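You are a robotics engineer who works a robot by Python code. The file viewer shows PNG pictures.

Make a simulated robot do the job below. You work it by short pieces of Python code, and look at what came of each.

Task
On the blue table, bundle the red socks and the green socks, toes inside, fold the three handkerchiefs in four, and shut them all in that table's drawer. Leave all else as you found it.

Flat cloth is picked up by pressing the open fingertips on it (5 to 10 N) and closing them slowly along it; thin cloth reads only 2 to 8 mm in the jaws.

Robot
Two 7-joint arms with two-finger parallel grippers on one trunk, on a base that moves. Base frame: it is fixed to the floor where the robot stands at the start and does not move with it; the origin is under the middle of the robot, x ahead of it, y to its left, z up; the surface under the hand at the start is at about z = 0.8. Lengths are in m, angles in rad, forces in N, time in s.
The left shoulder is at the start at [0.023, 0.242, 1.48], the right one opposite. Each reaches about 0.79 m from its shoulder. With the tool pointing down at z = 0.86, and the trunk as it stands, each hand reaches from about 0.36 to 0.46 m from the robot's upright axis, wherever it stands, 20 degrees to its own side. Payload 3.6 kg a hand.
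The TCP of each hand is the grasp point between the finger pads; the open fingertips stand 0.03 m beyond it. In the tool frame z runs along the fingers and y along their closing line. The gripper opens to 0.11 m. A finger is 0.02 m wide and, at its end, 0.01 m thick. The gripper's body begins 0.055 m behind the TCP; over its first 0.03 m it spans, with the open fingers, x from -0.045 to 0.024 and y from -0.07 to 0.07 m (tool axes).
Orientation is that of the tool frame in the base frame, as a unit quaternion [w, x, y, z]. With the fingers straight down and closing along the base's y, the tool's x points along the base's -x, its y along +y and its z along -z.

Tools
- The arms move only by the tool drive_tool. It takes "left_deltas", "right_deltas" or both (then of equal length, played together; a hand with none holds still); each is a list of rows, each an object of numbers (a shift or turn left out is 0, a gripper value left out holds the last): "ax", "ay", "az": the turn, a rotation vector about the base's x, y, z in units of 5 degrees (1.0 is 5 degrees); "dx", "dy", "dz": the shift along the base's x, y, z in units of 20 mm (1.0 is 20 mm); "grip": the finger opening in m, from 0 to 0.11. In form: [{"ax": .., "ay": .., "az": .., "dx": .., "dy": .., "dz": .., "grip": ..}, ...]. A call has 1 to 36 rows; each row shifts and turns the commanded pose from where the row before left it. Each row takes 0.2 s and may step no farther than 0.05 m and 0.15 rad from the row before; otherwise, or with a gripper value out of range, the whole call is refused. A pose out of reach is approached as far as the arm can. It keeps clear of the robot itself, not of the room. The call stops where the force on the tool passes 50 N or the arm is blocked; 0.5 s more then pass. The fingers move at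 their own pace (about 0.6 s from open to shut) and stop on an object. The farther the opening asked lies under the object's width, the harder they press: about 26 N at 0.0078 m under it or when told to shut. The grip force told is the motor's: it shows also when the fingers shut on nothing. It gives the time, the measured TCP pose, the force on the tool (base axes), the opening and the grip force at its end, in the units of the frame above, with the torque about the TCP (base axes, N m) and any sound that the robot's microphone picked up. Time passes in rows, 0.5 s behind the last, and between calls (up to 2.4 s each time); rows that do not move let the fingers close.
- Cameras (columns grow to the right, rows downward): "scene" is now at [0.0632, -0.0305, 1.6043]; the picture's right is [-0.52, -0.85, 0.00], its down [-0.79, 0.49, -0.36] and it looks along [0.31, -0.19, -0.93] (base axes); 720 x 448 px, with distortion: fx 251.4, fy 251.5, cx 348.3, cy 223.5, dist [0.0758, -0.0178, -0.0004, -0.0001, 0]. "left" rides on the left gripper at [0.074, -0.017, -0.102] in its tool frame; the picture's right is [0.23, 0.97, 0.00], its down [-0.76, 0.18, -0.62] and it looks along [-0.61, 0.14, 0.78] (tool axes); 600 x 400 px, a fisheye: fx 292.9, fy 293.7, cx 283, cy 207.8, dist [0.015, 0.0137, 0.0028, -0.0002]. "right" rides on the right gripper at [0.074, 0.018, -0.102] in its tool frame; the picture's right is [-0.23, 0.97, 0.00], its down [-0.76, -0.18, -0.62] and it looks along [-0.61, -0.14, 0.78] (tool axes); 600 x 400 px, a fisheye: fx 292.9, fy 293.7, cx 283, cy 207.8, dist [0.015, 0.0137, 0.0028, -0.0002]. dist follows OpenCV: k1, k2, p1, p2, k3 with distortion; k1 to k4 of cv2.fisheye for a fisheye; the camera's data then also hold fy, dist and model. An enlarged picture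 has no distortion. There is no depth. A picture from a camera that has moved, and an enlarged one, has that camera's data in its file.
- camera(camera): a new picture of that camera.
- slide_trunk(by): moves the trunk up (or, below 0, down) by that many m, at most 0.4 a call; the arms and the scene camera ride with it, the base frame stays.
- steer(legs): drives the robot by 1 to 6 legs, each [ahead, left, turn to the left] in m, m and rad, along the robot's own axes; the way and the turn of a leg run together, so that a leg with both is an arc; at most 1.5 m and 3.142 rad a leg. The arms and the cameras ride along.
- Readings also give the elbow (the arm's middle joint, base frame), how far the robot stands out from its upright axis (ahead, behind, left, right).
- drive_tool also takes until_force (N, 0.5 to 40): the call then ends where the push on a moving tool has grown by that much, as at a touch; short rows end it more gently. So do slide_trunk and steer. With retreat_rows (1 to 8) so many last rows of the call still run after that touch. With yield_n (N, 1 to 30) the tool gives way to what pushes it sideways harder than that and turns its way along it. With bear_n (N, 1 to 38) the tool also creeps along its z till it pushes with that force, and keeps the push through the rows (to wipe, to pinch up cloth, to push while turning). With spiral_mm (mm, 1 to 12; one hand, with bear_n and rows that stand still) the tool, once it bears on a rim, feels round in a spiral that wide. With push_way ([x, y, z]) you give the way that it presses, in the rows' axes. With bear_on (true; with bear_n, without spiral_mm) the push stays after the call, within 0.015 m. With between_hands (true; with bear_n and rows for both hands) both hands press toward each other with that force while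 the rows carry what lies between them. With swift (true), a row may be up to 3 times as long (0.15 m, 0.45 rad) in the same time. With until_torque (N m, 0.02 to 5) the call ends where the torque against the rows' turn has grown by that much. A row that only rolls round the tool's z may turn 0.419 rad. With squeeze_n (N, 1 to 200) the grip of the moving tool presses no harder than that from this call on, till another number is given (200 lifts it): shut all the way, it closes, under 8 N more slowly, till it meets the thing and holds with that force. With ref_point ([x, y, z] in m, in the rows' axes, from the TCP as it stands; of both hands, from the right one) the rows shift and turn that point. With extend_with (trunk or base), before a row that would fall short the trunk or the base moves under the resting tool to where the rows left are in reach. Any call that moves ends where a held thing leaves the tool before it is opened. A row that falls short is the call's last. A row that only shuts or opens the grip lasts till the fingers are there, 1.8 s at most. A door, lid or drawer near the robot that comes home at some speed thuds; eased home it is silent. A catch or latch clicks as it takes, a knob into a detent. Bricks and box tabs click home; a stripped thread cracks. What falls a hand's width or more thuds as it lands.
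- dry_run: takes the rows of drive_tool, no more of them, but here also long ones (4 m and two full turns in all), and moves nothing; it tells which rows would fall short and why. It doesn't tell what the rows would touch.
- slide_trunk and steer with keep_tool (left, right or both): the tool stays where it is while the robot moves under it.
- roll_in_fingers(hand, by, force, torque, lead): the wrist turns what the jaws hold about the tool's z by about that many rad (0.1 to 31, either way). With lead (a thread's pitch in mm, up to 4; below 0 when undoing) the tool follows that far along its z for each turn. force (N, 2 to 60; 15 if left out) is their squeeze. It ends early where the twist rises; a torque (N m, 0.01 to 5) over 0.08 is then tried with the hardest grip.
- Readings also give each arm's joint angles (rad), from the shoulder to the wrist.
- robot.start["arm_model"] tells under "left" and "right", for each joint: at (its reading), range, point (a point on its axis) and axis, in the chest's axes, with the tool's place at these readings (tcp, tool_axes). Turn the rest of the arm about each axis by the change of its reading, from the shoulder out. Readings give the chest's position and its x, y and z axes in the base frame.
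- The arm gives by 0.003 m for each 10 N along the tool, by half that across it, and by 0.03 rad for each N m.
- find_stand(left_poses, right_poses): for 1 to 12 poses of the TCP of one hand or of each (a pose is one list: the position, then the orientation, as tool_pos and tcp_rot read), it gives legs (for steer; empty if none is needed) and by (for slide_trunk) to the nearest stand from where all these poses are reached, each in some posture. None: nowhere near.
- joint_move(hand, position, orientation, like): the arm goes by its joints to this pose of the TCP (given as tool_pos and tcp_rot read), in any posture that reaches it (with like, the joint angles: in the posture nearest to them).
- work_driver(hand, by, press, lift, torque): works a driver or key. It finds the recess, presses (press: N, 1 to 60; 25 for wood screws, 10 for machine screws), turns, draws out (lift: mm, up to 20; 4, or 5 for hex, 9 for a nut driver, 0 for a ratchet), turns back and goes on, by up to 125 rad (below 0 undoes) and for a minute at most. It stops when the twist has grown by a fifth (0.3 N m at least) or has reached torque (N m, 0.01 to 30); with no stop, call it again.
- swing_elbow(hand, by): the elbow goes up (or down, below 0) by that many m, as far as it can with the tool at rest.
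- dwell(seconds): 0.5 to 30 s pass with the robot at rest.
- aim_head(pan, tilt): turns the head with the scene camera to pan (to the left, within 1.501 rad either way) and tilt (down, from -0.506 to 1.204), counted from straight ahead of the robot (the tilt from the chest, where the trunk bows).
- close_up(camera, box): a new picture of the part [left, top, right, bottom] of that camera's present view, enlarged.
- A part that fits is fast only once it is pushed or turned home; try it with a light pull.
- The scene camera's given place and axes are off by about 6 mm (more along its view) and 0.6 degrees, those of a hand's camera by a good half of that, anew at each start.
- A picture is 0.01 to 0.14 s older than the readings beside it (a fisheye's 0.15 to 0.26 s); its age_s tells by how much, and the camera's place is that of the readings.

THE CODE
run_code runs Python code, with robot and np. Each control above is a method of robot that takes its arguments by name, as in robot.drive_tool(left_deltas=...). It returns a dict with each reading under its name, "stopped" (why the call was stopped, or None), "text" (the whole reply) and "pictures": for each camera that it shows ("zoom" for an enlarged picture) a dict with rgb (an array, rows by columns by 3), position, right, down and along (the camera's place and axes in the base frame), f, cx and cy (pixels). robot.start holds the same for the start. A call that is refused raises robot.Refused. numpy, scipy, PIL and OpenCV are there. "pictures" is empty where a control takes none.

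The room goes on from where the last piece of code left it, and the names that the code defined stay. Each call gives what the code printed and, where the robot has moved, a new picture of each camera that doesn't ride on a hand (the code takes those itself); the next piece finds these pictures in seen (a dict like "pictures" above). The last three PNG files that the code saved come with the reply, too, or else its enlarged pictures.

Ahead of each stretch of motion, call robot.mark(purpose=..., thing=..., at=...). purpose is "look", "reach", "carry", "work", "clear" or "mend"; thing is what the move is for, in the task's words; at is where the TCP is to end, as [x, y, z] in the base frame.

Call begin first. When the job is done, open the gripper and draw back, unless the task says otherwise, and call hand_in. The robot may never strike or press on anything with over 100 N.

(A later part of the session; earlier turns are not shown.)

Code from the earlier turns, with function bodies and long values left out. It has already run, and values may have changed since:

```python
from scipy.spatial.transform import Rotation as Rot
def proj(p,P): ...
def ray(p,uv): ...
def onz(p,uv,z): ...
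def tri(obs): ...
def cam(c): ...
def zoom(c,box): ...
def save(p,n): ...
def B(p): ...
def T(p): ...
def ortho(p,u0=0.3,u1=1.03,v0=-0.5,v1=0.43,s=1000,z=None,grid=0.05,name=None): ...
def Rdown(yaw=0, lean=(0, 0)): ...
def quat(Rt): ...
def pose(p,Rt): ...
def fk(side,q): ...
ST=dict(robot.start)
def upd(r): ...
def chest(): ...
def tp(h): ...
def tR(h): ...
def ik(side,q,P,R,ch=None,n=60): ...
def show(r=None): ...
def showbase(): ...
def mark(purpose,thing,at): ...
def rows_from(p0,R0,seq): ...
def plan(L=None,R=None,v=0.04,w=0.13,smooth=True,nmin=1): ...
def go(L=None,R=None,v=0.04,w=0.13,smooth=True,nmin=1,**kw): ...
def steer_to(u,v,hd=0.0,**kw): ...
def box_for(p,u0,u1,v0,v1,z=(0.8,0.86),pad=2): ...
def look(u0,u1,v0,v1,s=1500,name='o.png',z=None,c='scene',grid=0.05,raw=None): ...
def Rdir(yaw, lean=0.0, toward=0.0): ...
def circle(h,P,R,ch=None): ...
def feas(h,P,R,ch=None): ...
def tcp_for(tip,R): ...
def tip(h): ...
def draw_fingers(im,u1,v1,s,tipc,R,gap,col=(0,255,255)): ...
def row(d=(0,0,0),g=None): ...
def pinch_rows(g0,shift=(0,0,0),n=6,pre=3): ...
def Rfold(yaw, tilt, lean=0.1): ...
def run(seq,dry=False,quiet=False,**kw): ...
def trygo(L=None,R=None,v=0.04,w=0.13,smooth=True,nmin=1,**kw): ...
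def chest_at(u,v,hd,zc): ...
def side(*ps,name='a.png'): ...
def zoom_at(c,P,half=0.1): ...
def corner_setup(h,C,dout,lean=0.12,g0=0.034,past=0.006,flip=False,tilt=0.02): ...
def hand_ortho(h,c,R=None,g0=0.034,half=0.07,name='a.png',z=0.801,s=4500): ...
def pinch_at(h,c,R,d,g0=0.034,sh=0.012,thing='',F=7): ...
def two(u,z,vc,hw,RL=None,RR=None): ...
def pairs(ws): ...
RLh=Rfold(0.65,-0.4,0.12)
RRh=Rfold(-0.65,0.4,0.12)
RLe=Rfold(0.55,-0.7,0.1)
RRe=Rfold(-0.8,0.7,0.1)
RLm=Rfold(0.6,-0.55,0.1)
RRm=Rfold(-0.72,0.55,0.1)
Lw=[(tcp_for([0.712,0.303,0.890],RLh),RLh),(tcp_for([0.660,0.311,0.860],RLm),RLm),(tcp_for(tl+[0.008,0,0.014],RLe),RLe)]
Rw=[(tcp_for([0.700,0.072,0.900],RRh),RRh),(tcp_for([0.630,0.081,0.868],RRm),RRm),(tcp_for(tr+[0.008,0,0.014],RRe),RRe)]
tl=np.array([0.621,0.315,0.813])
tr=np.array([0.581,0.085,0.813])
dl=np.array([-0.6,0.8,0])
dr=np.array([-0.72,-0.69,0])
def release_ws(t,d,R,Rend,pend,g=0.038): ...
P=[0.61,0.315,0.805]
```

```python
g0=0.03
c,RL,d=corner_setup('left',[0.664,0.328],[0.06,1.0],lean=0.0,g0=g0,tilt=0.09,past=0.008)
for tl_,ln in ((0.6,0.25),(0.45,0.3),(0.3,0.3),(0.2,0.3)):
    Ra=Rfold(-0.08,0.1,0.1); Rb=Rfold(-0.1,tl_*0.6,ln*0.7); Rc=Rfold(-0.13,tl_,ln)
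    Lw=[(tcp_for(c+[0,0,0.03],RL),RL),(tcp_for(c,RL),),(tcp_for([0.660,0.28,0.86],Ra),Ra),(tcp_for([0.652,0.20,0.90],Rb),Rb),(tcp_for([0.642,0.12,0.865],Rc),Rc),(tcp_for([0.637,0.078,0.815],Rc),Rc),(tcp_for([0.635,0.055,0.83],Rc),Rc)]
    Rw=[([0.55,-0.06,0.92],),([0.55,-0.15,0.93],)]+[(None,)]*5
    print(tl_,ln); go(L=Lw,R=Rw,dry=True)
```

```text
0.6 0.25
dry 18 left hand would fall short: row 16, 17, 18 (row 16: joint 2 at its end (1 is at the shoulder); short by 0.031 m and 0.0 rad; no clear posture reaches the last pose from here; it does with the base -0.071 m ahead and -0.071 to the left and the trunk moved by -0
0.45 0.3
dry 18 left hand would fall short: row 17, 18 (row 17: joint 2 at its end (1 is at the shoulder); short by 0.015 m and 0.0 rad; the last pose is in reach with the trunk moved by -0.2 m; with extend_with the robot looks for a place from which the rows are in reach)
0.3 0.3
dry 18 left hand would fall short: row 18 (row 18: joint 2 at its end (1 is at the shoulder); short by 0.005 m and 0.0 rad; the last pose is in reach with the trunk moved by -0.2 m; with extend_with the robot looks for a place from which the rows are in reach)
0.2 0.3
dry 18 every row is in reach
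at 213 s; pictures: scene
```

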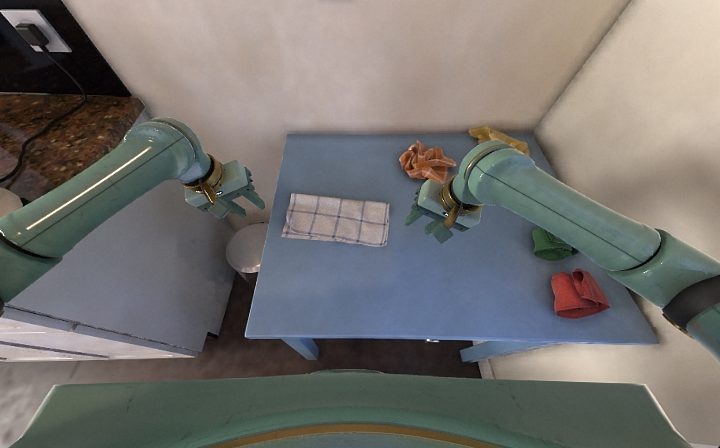

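```python
mark('reach','white handkerchief',tcp_for(c,RL))
steer_to(0.115,0.12,-0.15)
RRp=Rfold(-0.2,0.1,0.25)
print(feas('right',[0.62,-0.16,0.93],RRp))
Ra=Rfold(-0.08,0.1,0.0); Rb=Rfold(-0.1,0.3,0.0); Rc=Rfold(-0.13,0.5,0.03)
Lw=[(tcp_for(c+[0,0,0.03],RL),RL,g0),(tcp_for(c,RL),),(tcp_for([0.660,0.28,0.86],Ra),Ra),(tcp_for([0.652,0.20,0.90],Rb),Rb),(tcp_for([0.642,0.12,0.865],Rc),Rc),(tcp_for([0.637,0.078,0.815],Rc),Rc),(tcp_for([0.635,0.055,0.83],Rc),Rc)]
Rw=[([0.62,-0.16,0.93],RRp)]+[(None,)]*6
go(L=Lw,R=Rw,dry=True)
go(L=Lw[:1],R=Rw[:1],v=0.03)
hand_ortho('left',c,RL,g0,half=0.09,s=3600,z=0.803)
```

```text
left p [0.6165 0.2718 0.911 ] z [ 0.14 -0.28 -0.95] y [-0.15  0.94 -0.3 ] F [-0.3 -0.7  0.1] gap 0.038 gf 0.1 elb [0.397 0.538 1.058] q [ 0.78  0.82 -0.81  1.87  1.61 -1.72  1.61]
right p [ 0.5177 -0.1072  0.9095] z [ 0.22  0.22 -0.95] y [0.41 0.86 0.3 ] F [ 0.2 -0.1 -0.1] gap 0.0377 gf 0.1 elb [ 0.269 -0.347  1.045] q [ 0.78  0.76 -0.91  2.04  1.52 -1.76  1.86]
base [0.1158 0.1234] hd -0.151 out [0.51, 0.3, 0.53, 0.51] chest [0.1541 0.1132 1.2271] bow [ 0.9825 -0.1477 -0.1139] [-0.34, 0.423] [0.002, 0.998]
r d=0.449 worst=-0.350 err=0.000 elb=[ 0.33 -0.32  1.07] q=[ 0.99  0.62 -0.93  1.66  1.5  -1.87  1.45]
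dry 15 every row is in reach
left p [0.6634 0.3247 0.8602] z [-0.01 -0.09 -1.  ] y [ 0.06  0.99 -0.09] F [ 0.3 -0.2 -0.5] gap 0.0299 gf 0.0 elb [0.426 0.505 1.059] q [ 0.9   0.7  -0.89  1.45  1.66 -1.88  1.22]
right p [ 0.6207 -0.1586  0.9306] z [ 0.26  0.05 -0.96] y [0.2  0.98 0.1 ] F [-0.6 -0.1  0. ] gap 0.0377 gf 0.0 elb [ 0.33 -0.32  1.07] q [ 1.    0.62 -0.94  1.66  1.51 -1.86  1.45]
at 216 s; pictures: scene, a.png
```

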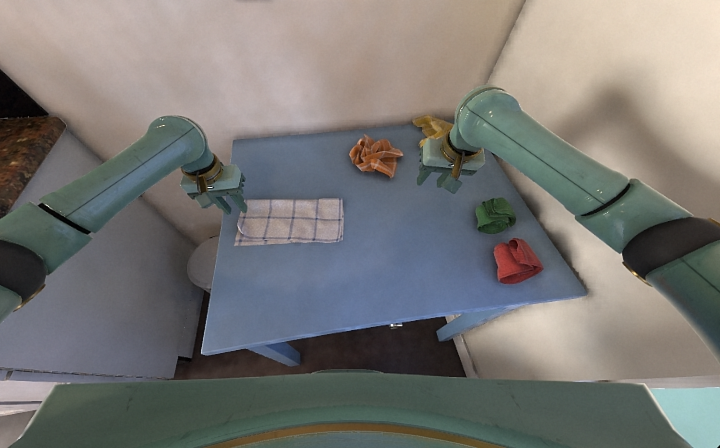

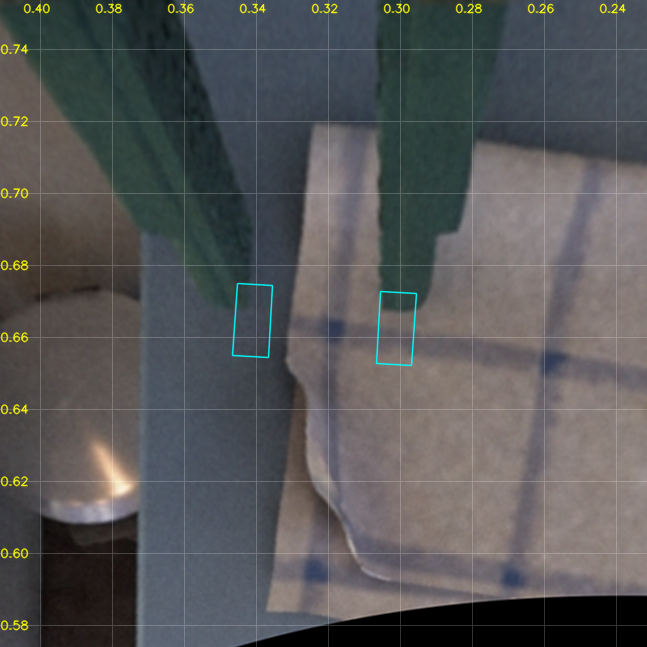

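```python
c=c+[-0.002,0.003,0]
pinch_at('left',c,RL,d,g0=g0,sh=0.011,thing='white handkerchief')
save(zoom('left',[130,20,450,240]),'l.png')
if ST['left_finger_gap']>0.0025:
    mark('work','white handkerchief',[0.637,0.078,0.84])
    go(L=[(tcp_for([0.659,0.29,0.85],Ra),Ra),(tcp_for([0.654,0.235,0.89],Rb),Rb),(tcp_for([0.650,0.18,0.90],Rb),Rb)],v=0.02)
    side(zoom('left',[100,0,480,260]),zoom_at('right',[0.65,0.19,0.85],0.12),name='r.png')
    save(zoom_at('scene',[0.65,0.19,0.85],0.12),'a.png')
```

```text
left p [0.6619 0.3159 0.8285] z [-0.   -0.09 -1.  ] y [ 0.06  0.99 -0.09] F [0.6 1.7 6.5] gap 0.0074 gf 7.2 elb [0.423 0.494 1.045] q [ 0.86  0.66 -0.9   1.39  1.57 -1.78  1.17]
right p [ 0.6202 -0.159   0.9303] z [ 0.26  0.04 -0.96] y [0.2  0.98 0.1 ] F [-0.3 -0.   0.1] gap 0.0377 gf 0.1 elb [ 0.329 -0.321  1.07 ] q [ 1.    0.62 -0.94  1.66  1.5  -1.86  1.45]
tip [0.6619 0.3132 0.7986]
left p [0.648  0.1705 0.926 ] z [ 0.03  0.29 -0.96] y [0.1  0.95 0.29] F [-0.2  0.5  0.1] gap 0.0016 gf 25.9 elb [0.497 0.366 1.103] q [ 1.25  0.28 -1.27  1.34  1.89 -2.42  1.92]
right p [ 0.6206 -0.1589  0.9302] z [ 0.26  0.04 -0.96] y [0.2  0.98 0.1 ] F [-0.3  0.3  0.6] gap 0.0377 gf 0.1 elb [ 0.329 -0.321  1.07 ] q [ 1.    0.62 -0.94  1.66  1.5  -1.86  1.45]
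at 223 s; pictures: scene, l.png, r.png, a.png
```

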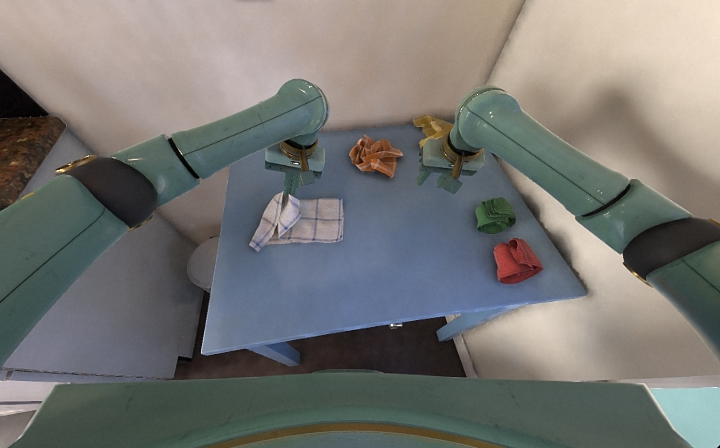

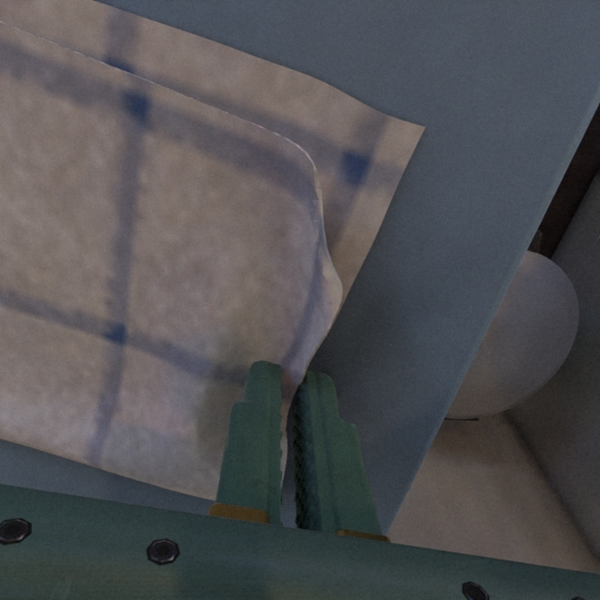

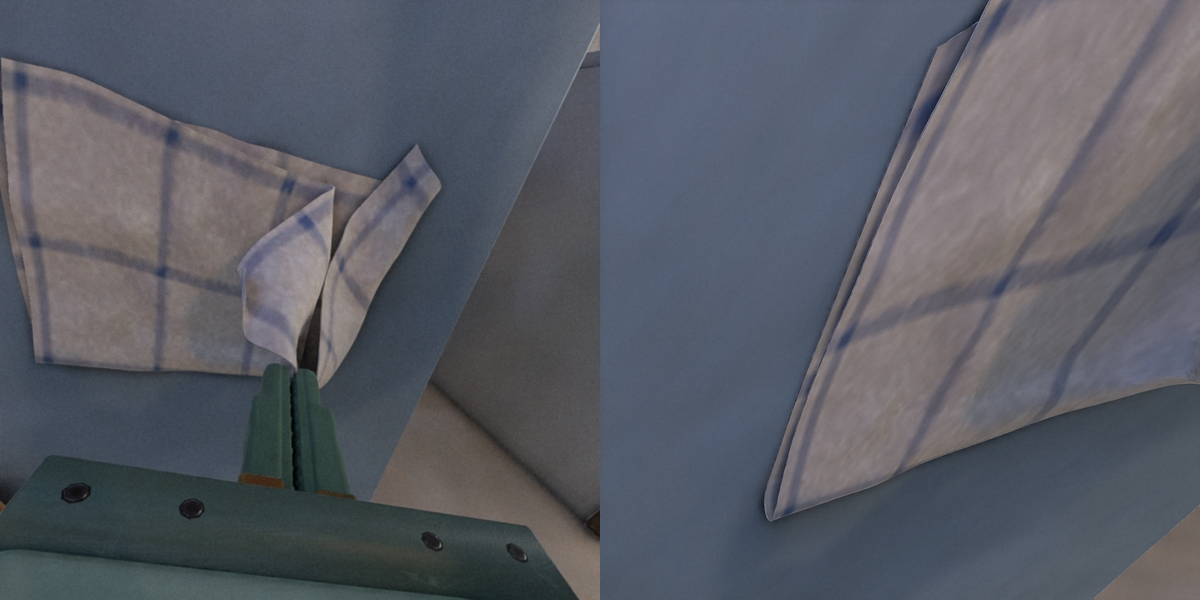

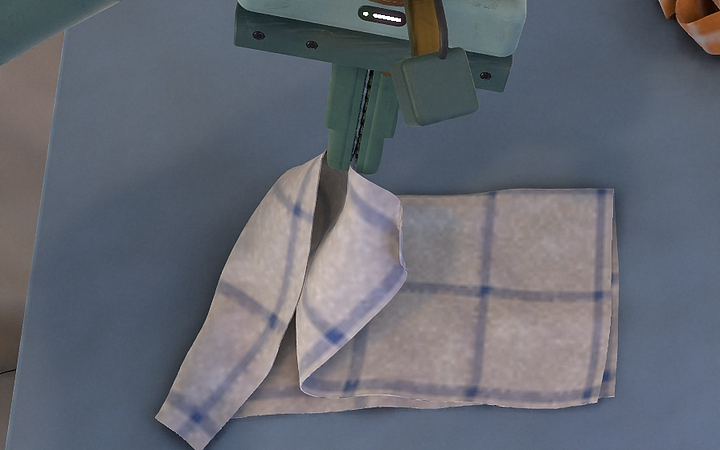

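```python
mark('mend','white handkerchief',[0.662,0.325,0.84])
Rm=Rfold(-0.06,-0.15,0); Rn=Rfold(-0.06,-0.5,0)
go(L=[(tcp_for([0.654,0.235,0.895],Ra),Ra),(tcp_for([0.659,0.29,0.862],Rm),Rm),(tcp_for([0.662,0.318,0.828],Rn),Rn)],v=0.02)
side(zoom('left',[60,0,480,260]),name='r.png')
H1=look(0.50,0.78,0.02,0.38,2400,'a.png',z=0.803)
```

```text
left p [0.6639 0.3322 0.8538] z [-0.03 -0.48 -0.88] y [ 0.05  0.88 -0.48] F [ 0.1 -0.4 -0.4] gap 0.0016 gf 25.8 elb [0.396 0.52  1.038] q [ 0.72  0.73 -0.61  1.34  1.87 -1.69  0.83]
right p [ 0.6205 -0.1592  0.9301] z [ 0.26  0.04 -0.96] y [0.2  0.98 0.1 ] F [-0.   0.1  0.3] gap 0.0377 gf 0.0 elb [ 0.329 -0.321  1.069] q [ 1.    0.62 -0.94  1.66  1.5  -1.86  1.45]
at 225 s; pictures: scene, r.png, a.png
```

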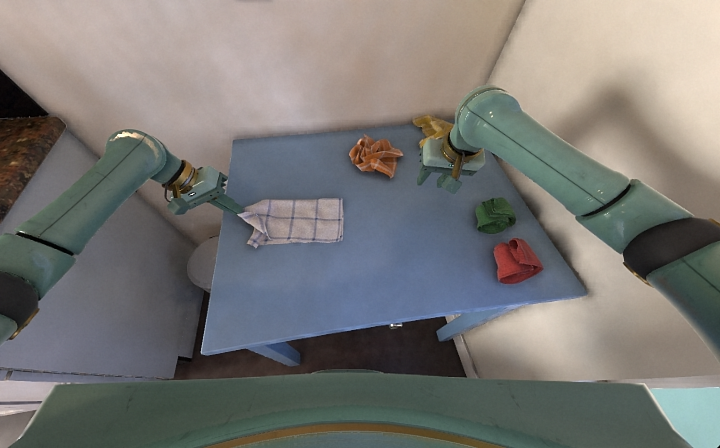

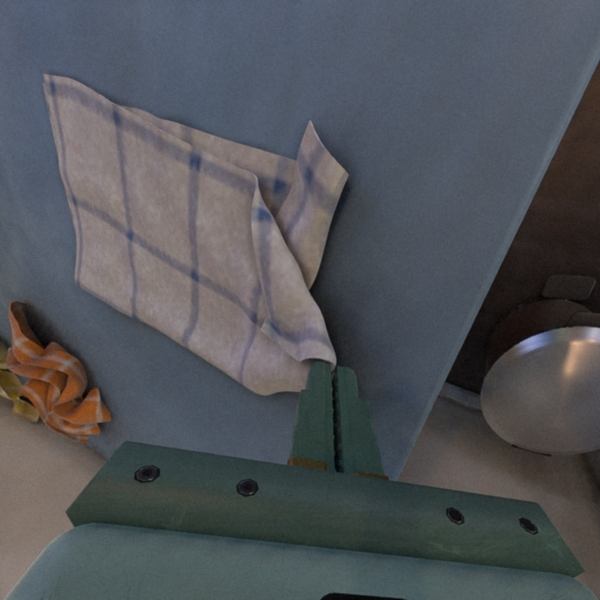

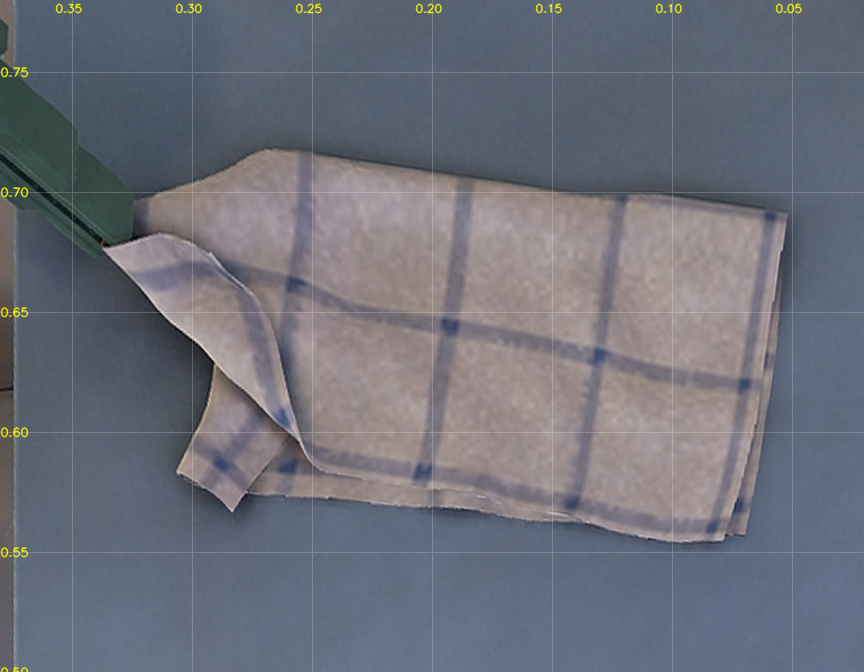

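```python
t=np.array([0.662,0.320,0.818])
mark('mend','white handkerchief',[0.55,0.2,0.92])
Lw=[(tcp_for(t,Rn),)]+release_ws(t,np.array([0,1.,0]),Rn,Rfold(0,-0.2,0.1),[0.60,0.33,0.92])
trygo(L=Lw,v=[0.01,0.01,0.002,0.014,0.025,0.03])
H1=look(0.50,0.78,0.0,0.38,2300,'a.png',z=0.803)
save(zoom_at('scene',[0.565,0.075,0.803],0.04),'b.png')
```

```text
dry 10 every row is in reach
left p [0.5996 0.3301 0.9206] z [ 0.1  -0.19 -0.98] y [-0.    0.98 -0.19] F [ 0.2 -0.2 -0.3] gap 0.0375 gf 0.1 elb [0.376 0.571 1.077] q [ 0.74  0.95 -0.75  1.94  1.71 -1.81  1.46]
right p [ 0.6205 -0.1588  0.9301] z [ 0.26  0.04 -0.96] y [0.2  0.98 0.1 ] F [-0.2  0.1  0.4] gap 0.0377 gf 0.0 elb [ 0.329 -0.321  1.069] q [ 1.    0.62 -0.94  1.66  1.5  -1.86  1.45]
at 228 s; pictures: scene, a.png, b.png
```

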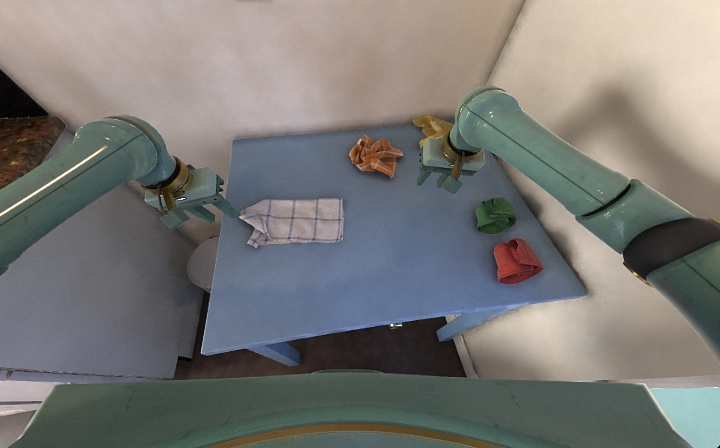

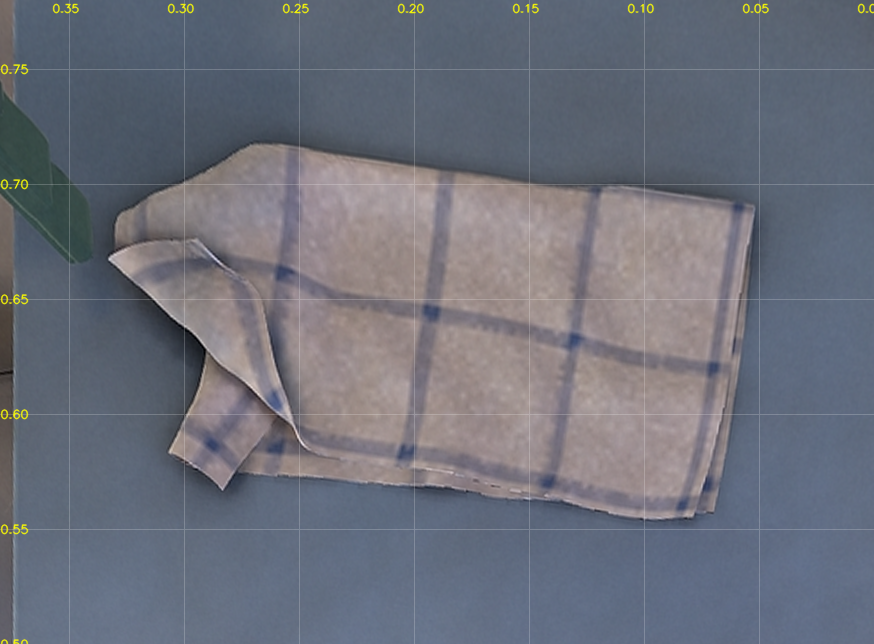

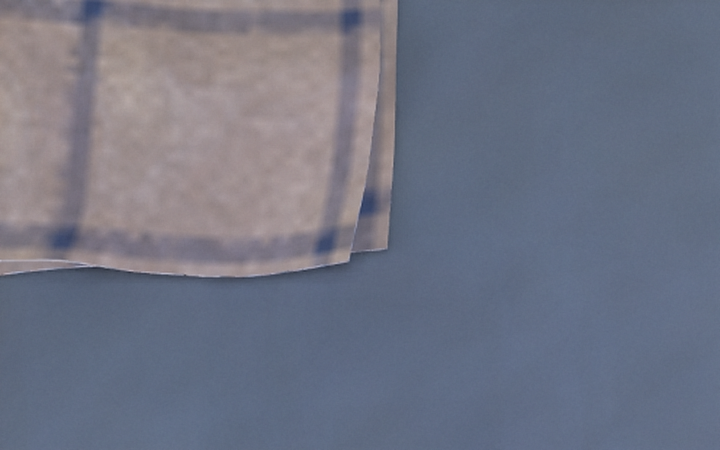

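```python
g0=0.04
c,RL,d=corner_setup('left',[0.572,0.066],[-0.2,-0.98],lean=0.0,g0=g0,tilt=0.05,past=0.007,flip=True)
print(RL[:,1],c)
mark('mend','white handkerchief',tcp_for(c,RL))
steer_to(0.125,0.12,0)
RRf=Rfold(np.pi-0.1,-0.05,0.0); cf=np.array([0.673,0.06,0.801])
RLl=Rfold(-0.2,0.05,0.5)
print(feas('right',tcp_for(cf,RRf),RRf))
Lw=[(tcp_for(c+[0,0.02,0.06],RL),RL,g0),(tcp_for(c+[0,0,0.03],RL),)]
Rw=[([0.67,-0.12,0.93],Rfold(1.3,0,0.0),0.034),([0.675,-0.11,0.92],Rfold(2.5,0,0))]
go(L=Lw+[(tcp_for(c,RL),),(tcp_for(c+[0,0,0.008],RLl),RLl),(None,),(None,)],R=Rw+[(None,),(None,),(tcp_for(cf+[0,0,0.04],RRf),RRf),(tcp_for(cf,RRf),)],dry=True)
for w in Rw: print(feas('right',w[0],w[1]))
```

```text
[0.1997 0.9786 0.05  ] [0.5746 0.0787 0.801 ]
left p [0.5723 0.398  0.9205] z [ 0.13 -0.18 -0.97] y [-0.15  0.97 -0.2 ] F [-0.1  0.   0.2] gap 0.0375 gf 0.1 elb [0.315 0.603 1.077] q [ 0.74  0.95 -0.75  1.93  1.72 -1.81  1.46]
right p [ 0.6661 -0.0822  0.9305] z [ 0.25  0.08 -0.96] y [0.05 0.99 0.1 ] F [-0.4  0.1  0.5] gap 0.0377 gf 0.0 elb [ 0.402 -0.287  1.07 ] q [ 1.    0.62 -0.94  1.66  1.5  -1.86  1.45]
base [0.1231 0.1162] hd 0.006 out [0.57, 0.28, 0.56, 0.48] chest [0.1646 0.1178 1.2267] bow [ 0.9935  0.0021 -0.1142] [-0.34, 0.423] [0.002, 0.998]
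r d=0.556 worst=-0.144 err=0.000 elb=[ 0.45 -0.13  1.06] q=[ 1.09  0.12 -1.14  0.99  1.47 -1.76 -1.73]
dry 32 every row is in reach
r d=0.497 worst=-0.292 err=0.000 elb=[ 0.43 -0.27  1.09] q=[ 1.11  0.57 -0.96  1.4   1.79 -2.14  0.09]
r d=0.504 worst=-0.282 err=0.000 elb=[ 0.43 -0.26  1.08] q=[ 1.08  0.52 -0.93  1.36  1.74 -2.15 -1.13]
at 229 s; pictures: scene
```

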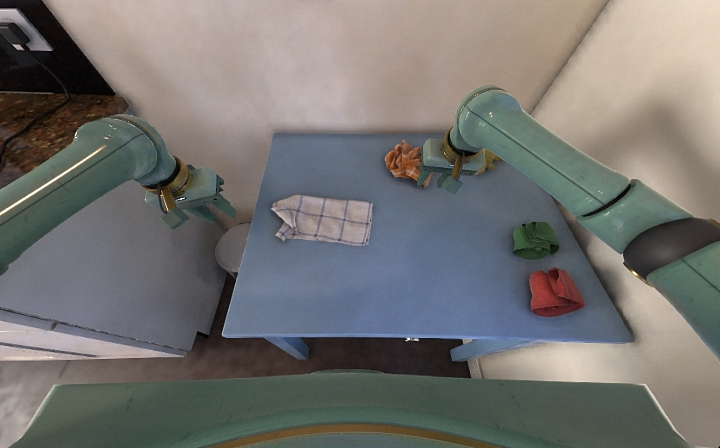

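```python
s=plan(L=Lw,v=[0.04,0.02]); n=len(s['left'])
def roll_seq(h,ang,n):
    R=tR(h); p=tp(h); return [(p,Rot.from_rotvec(-R[:,2]*ang*(k+1)/n).as_matrix()@R,None) for k in range(n)]
s['right']=roll_seq('right',3.0,n); print(n)
r=run(s,dry=True)
if 'every row' in r['text']: run(s)
hand_ortho('left',c,RL,g0,half=0.06,s=5000,z=0.802)
```

```text
10
dry 10 every row is in reach
left p [0.5748 0.0773 0.861 ] z [ 0.01  0.06 -1.  ] y [0.2  0.98 0.06] F [ 0.3 -0.3 -0.2] gap 0.0407 gf 0.1 elb [0.439 0.324 1.047] q [ 1.05 -0.03 -1.26  1.28  1.55 -2.1   1.68]
right p [ 0.6659 -0.0825  0.9307] z [ 0.25  0.08 -0.96] y [-0.18 -0.98 -0.13] F [-0.2  0.   0.5] gap 0.0377 gf 0.1 elb [ 0.406 -0.294  1.083] q [ 1.06  0.66 -1.03  1.66  1.52 -1.8  -1.55]
at 232 s; pictures: scene, a.png
```

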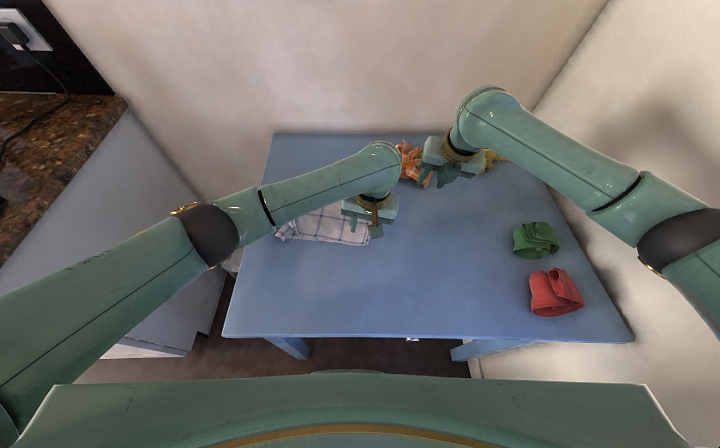

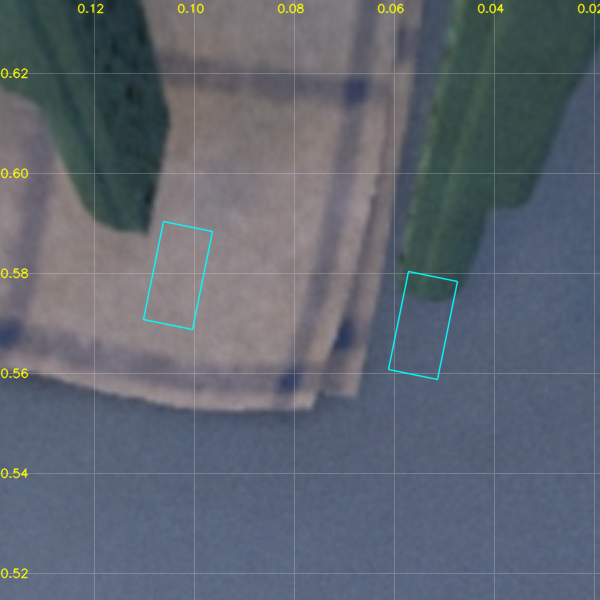

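```python
g0=0.036
c,RL,d=corner_setup('left',[0.567,0.065],[-0.2,-0.98],lean=0.0,g0=g0,tilt=0.045,past=0.005,flip=True)
def bear(h,c,R,g0,F=8):
    go(**{h[0].upper():[(tcp_for(c-R[:,2]*0.007,R),R,g0)]},v=0.018,quiet=True)
    f0=T(ST[h+'_force']); t0=T(ST[h+'_ft_torque'])
    r=upd(robot.drive_tool(**{h+'_deltas':[{}]*7},bear_n=F))
    return lever(h,f0,t0)
def lever(h,f0,t0):
    Rr=tR(h); f=Rr.T@(T(ST[h+'_force'])-f0); t=Rr.T@(T(ST[h+'_ft_torque'])-t0)
    yy=(t[0]+0.03*f[1])/f[2]; xx=-(t[1]-0.03*f[0])/f[2]
    print('tip',tip(h),'f',f.round(1),'t',t.round(3),'lever y %.3f x %.3f'%(yy,xx),'ytilt %.3f'%Rr[2,1]); return f0,t0,yy
f0,t0,yy=bear('left',c,RL,g0)
save(zoom('left',[160,60,420,240]),'l.png')
```

```text
tip [0.5694 0.0778 0.7985] f [-0.3  1.8 -6.8] t [-0.009  0.056  0.002] lever y -0.007 x 0.010 ytilt 0.034
at 234 s; pictures: scene, l.png
```

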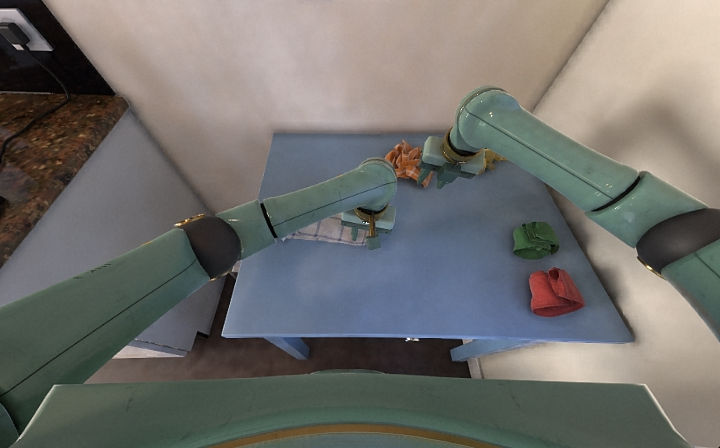

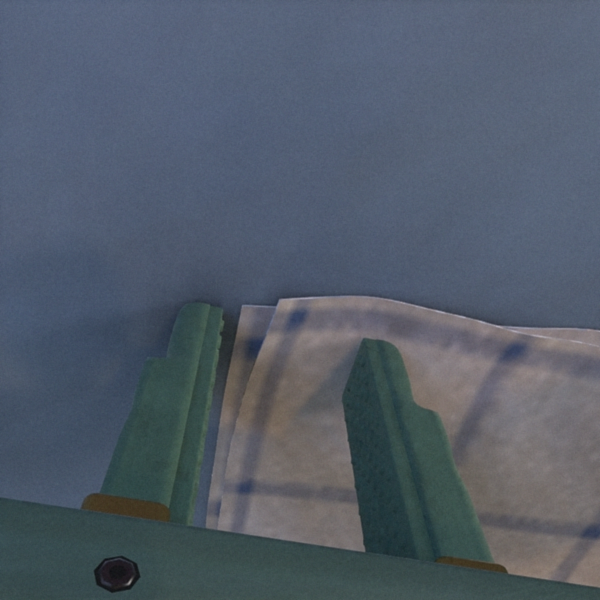

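```python
def close_on(h,d,g0,sh,F=8,n=6):
    rows=[row()]+[row(-sh*d/n,g0*(1-(k+1)/n) if k<n-2 else 0.0) for k in range(n)]+[row()]*2
    r=upd(robot.drive_tool(**{h+'_deltas':rows},bear_n=F)); print(h,'gap',ST[h+'_finger_gap'],'gf',ST[h+'_gripper_force'],'tip',tip(h),r.get('stopped')); return r
mark('mend','white handkerchief',tp('left')-d*0.015)
close_on('left',d,g0,0.015)
save(zoom('left',[190,80,400,220]),'l.png')
```

```text
left gap 0.0087 gf 24.9 tip [0.5725 0.0907 0.7986] None
at 236 s; pictures: scene, l.png
```

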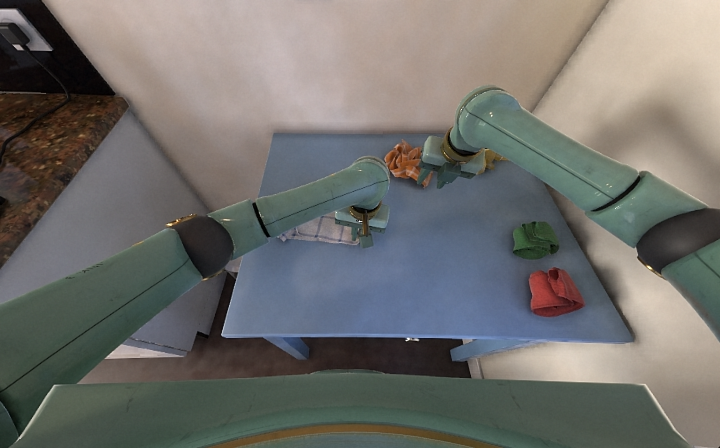

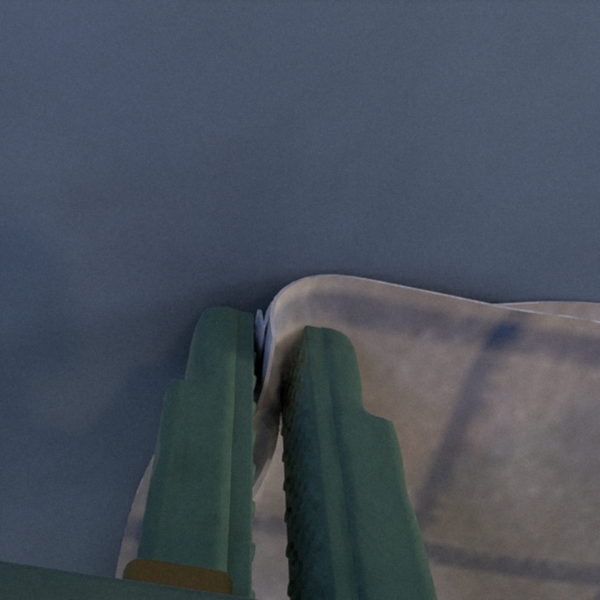

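```python
g0=0.034
cf,RRf,df=corner_setup('right',[0.674,0.052],[-0.12,-0.99],lean=0.0,g0=g0,tilt=0.05,past=0.006,flip=True)
RLl=Rfold(-0.2,0.045,0.5); t=tip('left')+[0,0,0.011]
mark('reach','white handkerchief',tcp_for(cf,RRf))
Lw=[(tcp_for(t+[0,0,-0.005],RL),RL,0.0),(tcp_for(t,RLl),RLl),(None,)]
Rw=[(None,None,g0),(tcp_for(cf+[0,-0.10,0.075],RRf),RRf),(tcp_for(cf+[0,0,0.03],RRf),)]
trygo(L=Lw,R=Rw,v=[0.01,0.03,0.025],w=0.1,smooth=False)
hand_ortho('right',cf,RRf,g0,half=0.06,s=5000,z=0.802); save(zoom('left',[190,80,400,220]),'l.png'); save(cam('right'),'r.png')
```

```text
dry 11 every row is in reach
left p [0.5577 0.0941 0.8337] z [ 0.48 -0.05 -0.88] y [0.2  0.98 0.05] F [-0.  -0.2  0.1] gap 0.0087 gf 24.5 elb [0.404 0.387 1.003] q [ 0.88  0.18 -1.42  1.69  0.87 -1.82  1.78]
right p [0.6748 0.0625 0.8615] z [ 0.01  0.05 -1.  ] y [-0.12 -0.99 -0.05] F [-0.2  0.   0.1] gap 0.0338 gf 0.0 elb [ 0.458 -0.14   1.072] q [ 1.14  0.14 -1.16  1.06  1.56 -1.83 -1.63]
at 239 s; pictures: scene, a.png, l.png, r.png
```

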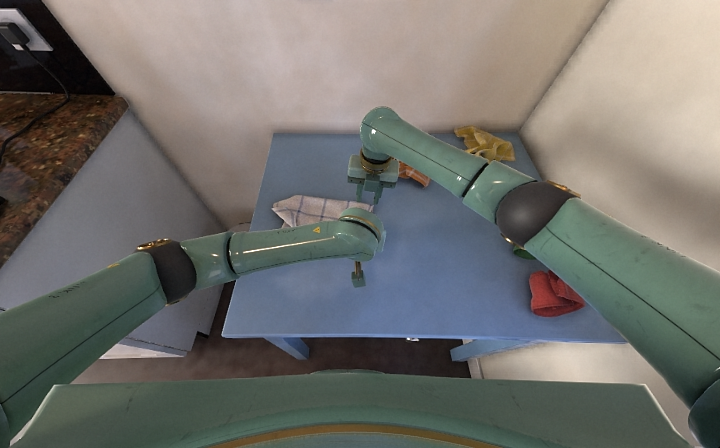

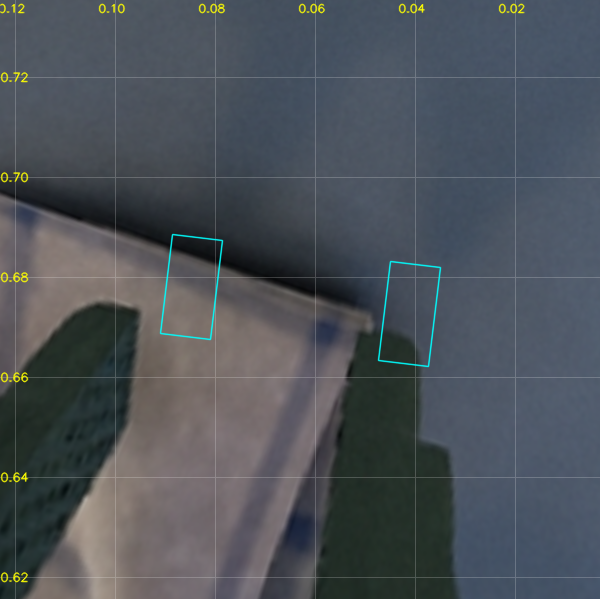

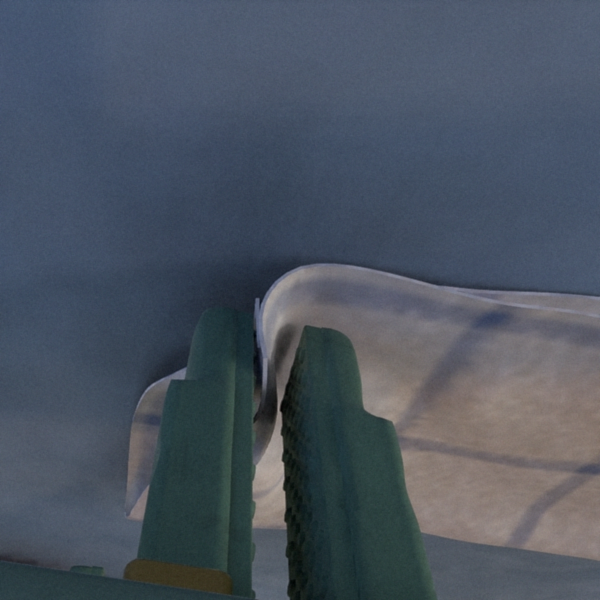

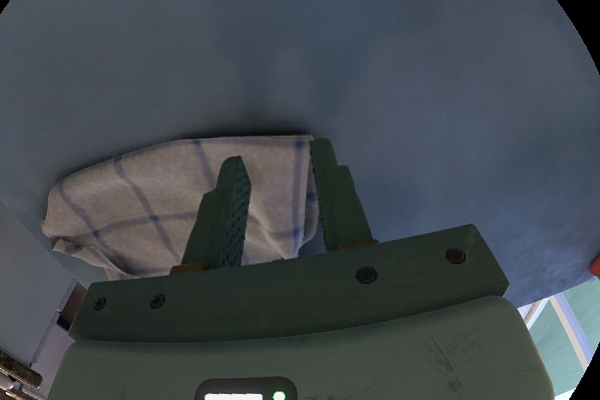

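```python
cf,RRf,df=corner_setup('right',[0.660,0.0515],[-0.27,-0.96],lean=0.0,g0=g0,tilt=0.045,past=0.006,flip=True)
go(R=[(tcp_for(cf+[0,0,0.02],RRf),RRf)],v=0.015,quiet=True)
f0,t0,yy=bear('right',cf,RRf,g0)
save(zoom('right',[160,60,420,240]),'l.png')
mark('work','white handkerchief',tp('right')-df*0.015)
if abs(yy)<0.03: close_on('right',df,g0,0.014)
save(zoom('right',[170,70,400,220]),'r.png')
```

```text
tip [0.6634 0.0627 0.8007] f [-1.3  0.6 -8. ] t [-0.142 -0.089  0.014] lever y 0.016 x -0.006 ytilt -0.041
right gap 0.003 gf 5.7 tip [0.6672 0.0768 0.8001] None
at 244 s; pictures: scene, l.png, r.png
```

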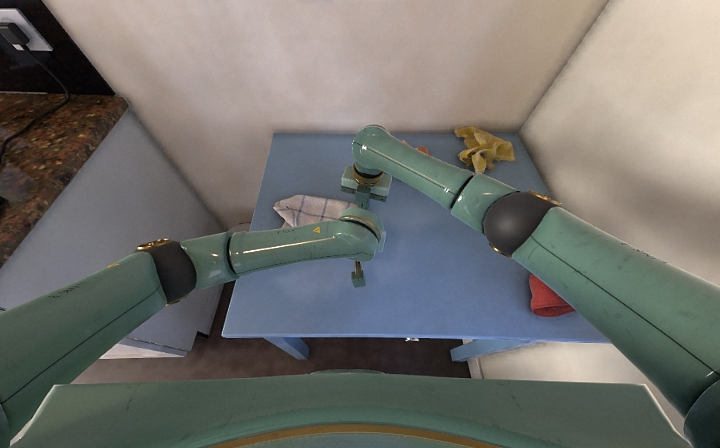

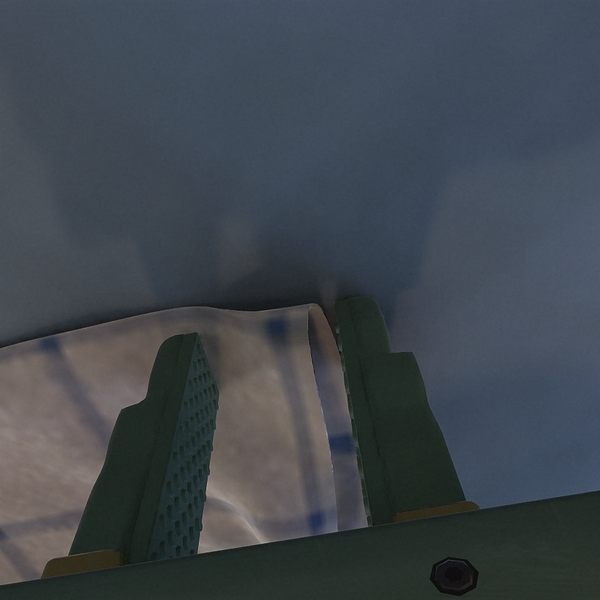

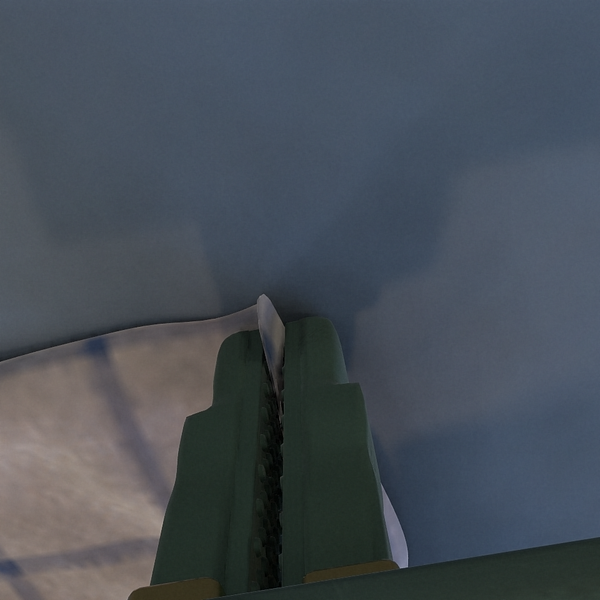

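```python
def pair_pose(mid,phi,hw,tilt,leanL,leanR):
    """phi: heading of the left->right grip line. tilt>0: fingers point toward the cloth side"""
    e=np.array([np.cos(phi),np.sin(phi),0]); mid=np.asarray(mid,float)
    RL=Rfold(phi,tilt,leanL); RR=Rfold(phi+np.pi,-tilt,leanR)
    return (tcp_for(mid-e*hw,RL),RL,0.0),(tcp_for(mid+e*hw,RR),RR,0.0)
m0=(tip('left')+tip('right'))/2; print(m0)
ws=[pair_pose(m0+[0,0.005,0.035],-0.25,0.049,0.05,0.45,0.05),
    pair_pose([0.61,0.11,0.93],-0.7,0.051,0.15,0.35,0.15),
    pair_pose([0.58,0.125,1.03],-1.2,0.052,0.3,0.28,0.25),
    pair_pose([0.55,0.12,1.085],-1.571,0.052,0.35,0.27,0.27),
    pair_pose([0.52,0.11,1.085],-1.571,0.052,0.35,0.27,0.27)]
for w in ws: print(feas('left',*w[0][:2]),'\n',feas('right',*w[1][:2]))
mark('work','white handkerchief',ws[-1][0][0])
trygo(**pairs(ws),v=[0.02,0.03,0.03,0.03,0.012],w=0.11)
side(cam('left'),cam('right'),name='l.png'); save(zoom('scene',[230,100,500,300]),'a.png')
```

```text
[0.6197 0.0846 0.8037]
l d=0.425 worst=0.053 err=0.000 elb=[0.41 0.4  1.01] q=[ 0.93  0.21 -1.36  1.77  1.03 -1.91  1.75] 
 r d=0.551 worst=-0.140 err=0.000 elb=[ 0.46 -0.13  1.08] q=[ 1.15  0.1  -1.15  1.03  1.61 -1.88 -1.48]
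l d=0.375 worst=0.051 err=0.000 elb=[0.45 0.45 1.08] q=[ 1.15  0.37 -1.3   1.99  1.46 -2.04  1.39] 
 r d=0.500 worst=-0.202 err=0.000 elb=[ 0.47 -0.18  1.1 ] q=[ 1.22  0.28 -1.09  1.38  1.85 -1.99 -0.84]
l d=0.334 worst=0.051 err=0.000 elb=[0.46 0.48 1.15] q=[ 1.38  0.49 -1.22  2.16  1.8  -2.13  1.  ] 
 r d=0.396 worst=-0.270 err=0.000 elb=[ 0.46 -0.25  1.13] q=[ 1.3   0.49 -1.08  1.9   1.88 -1.92 -0.09]
l d=0.326 worst=0.054 err=0.000 elb=[0.46 0.5  1.18] q=[ 1.49  0.55 -1.14  2.2   1.95 -2.03  0.6 ] 
 r d=0.327 worst=-0.279 err=0.000 elb=[ 0.46 -0.26  1.19] q=[ 1.51  0.55 -1.16  2.19  1.94 -2.01  0.6 ]
l d=0.304 worst=0.048 err=0.000 elb=[0.46 0.49 1.18] q=[ 1.49  0.52 -1.15  2.28  1.98 -2.09  0.74] 
 r d=0.296 worst=-0.290 err=0.000 elb=[ 0.46 -0.28  1.19] q=[ 1.53  0.59 -1.18  2.31  1.98 -2.01  0.69]
dry 19 every row is in reach
left p [0.5098 0.1686 1.112 ] z [ 0.33 -0.27 -0.91] y [ 0.94 -0.    0.34] F [-0.  -3.8 -0.4] gap 0.0094 gf 25.8 elb [0.465 0.484 1.169] q [ 1.44  0.49 -1.1   2.28  2.01 -2.17  0.77]
right p [0.5096 0.0499 1.1096] z [ 0.33  0.27 -0.91] y [-0.94  0.   -0.34] F [-0.   3.8  0. ] gap 0.003 gf 5.4 elb [ 0.455 -0.279  1.199] q [ 1.55  0.61 -1.22  2.31  1.95 -1.96  0.67]
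at 249 s; pictures: scene, l.png, a.png
```

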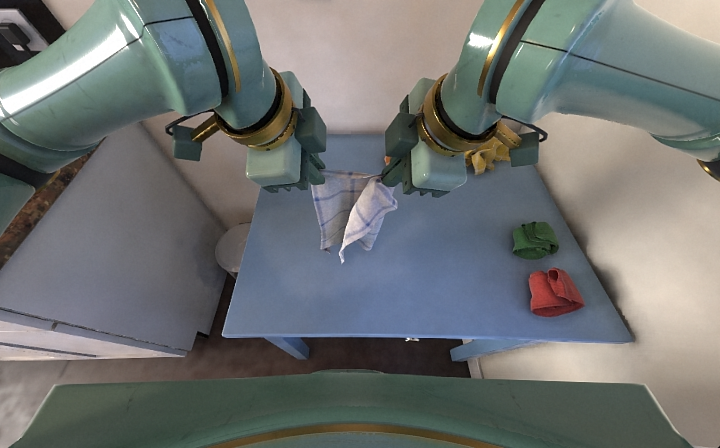

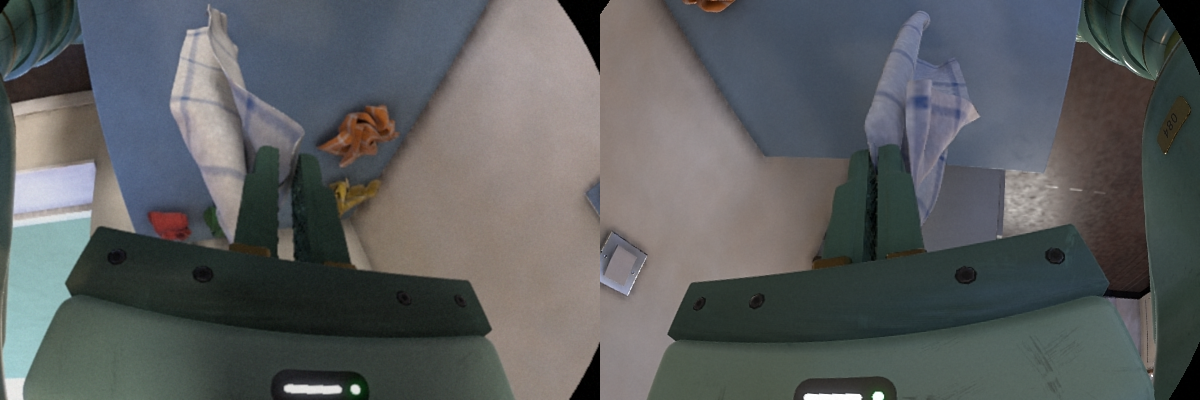

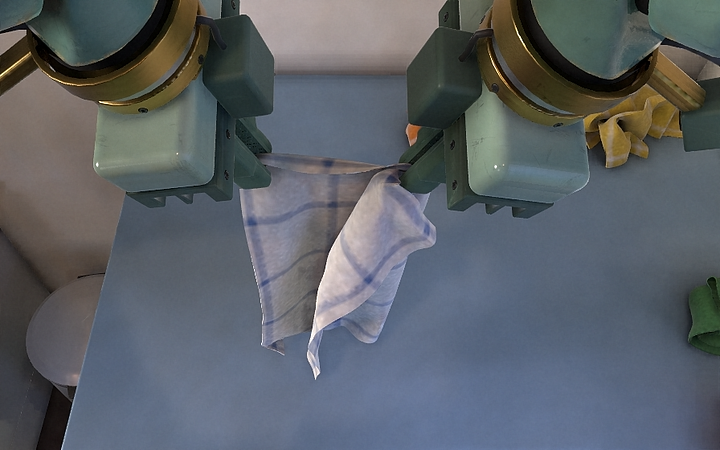

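```python
side(zoom('left',[230,100,360,230]),zoom('right',[210,100,340,230]),name='l.png')
save(zoom_at('scene',(tip('left')+tip('right'))/2+[0,0,-0.04],0.07),'a.png')
```

```text
at 251 s; pictures: l.png, a.png
```

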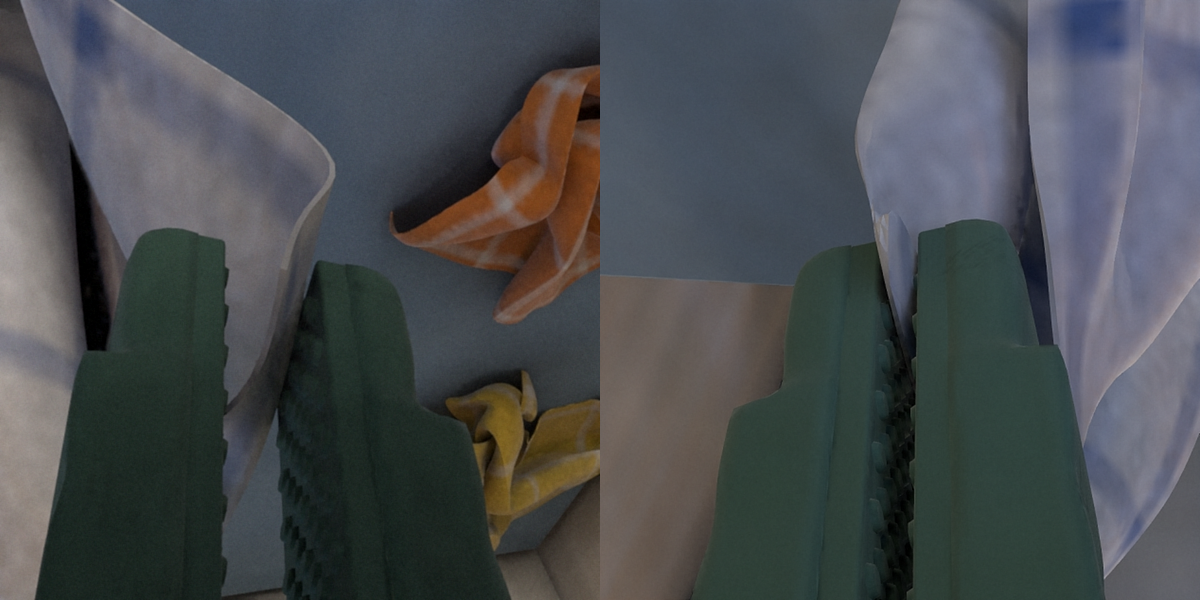

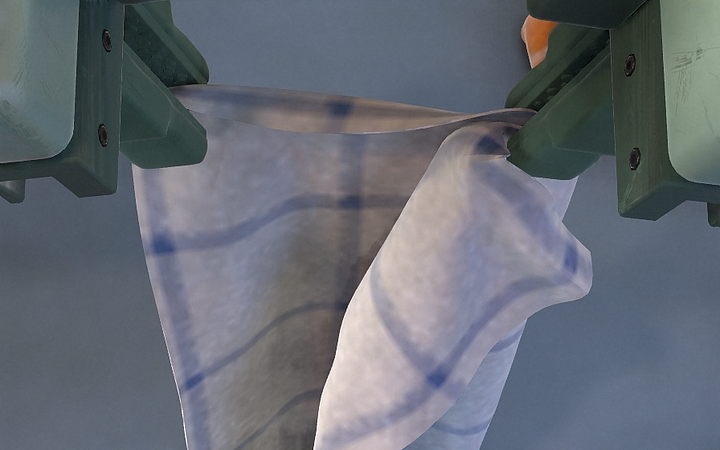

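```python
def Rpoint(z,y):
    z=np.asarray(z,float); z=z/np.linalg.norm(z); y=np.asarray(y,float); y=y-z*(y@z); y/=np.linalg.norm(y)
    return np.stack([np.cross(y,z),y,z],1)
mark('mend','white handkerchief',[0.5,-0.1,1.0])
p=tp('right'); R=tR('right')
Rv=Rpoint([0.45,0.6,-0.66],[-0.8,0.6,0])
Rw=[(p,R,0.025),(p,R),(p-R[:,2]*0.03+[0,-0.02,0],R,0.04),([0.49,-0.08,1.04],Rv)]
print(feas('right',Rw[-1][0],Rv))
trygo(R=Rw,v=0.03)
upd(robot.dwell(seconds=0.8))
save(cam('right'),'r.png'); save(cam('left'),'l.png'); save(zoom('scene',[230,120,440,300]),'a.png')
```

```text
r d=0.239 worst=-0.431 err=0.007 elb=[ 0.24 -0.43  1.18] q=[ 0.7   1.43 -0.82  2.51  1.38 -0.81  0.41]
dry 11 right hand would fall short: row 8, 9, 10 (row 8: joint 4 at its end (1 is at the shoulder); short by 0.008 m and 0.052 rad; the last pose is in reach with the trunk moved by 0.05 m; with extend_with the robot looks for a place from which the rows are in reach
at 252 s; pictures: scene, r.png, l.png, a.png
```

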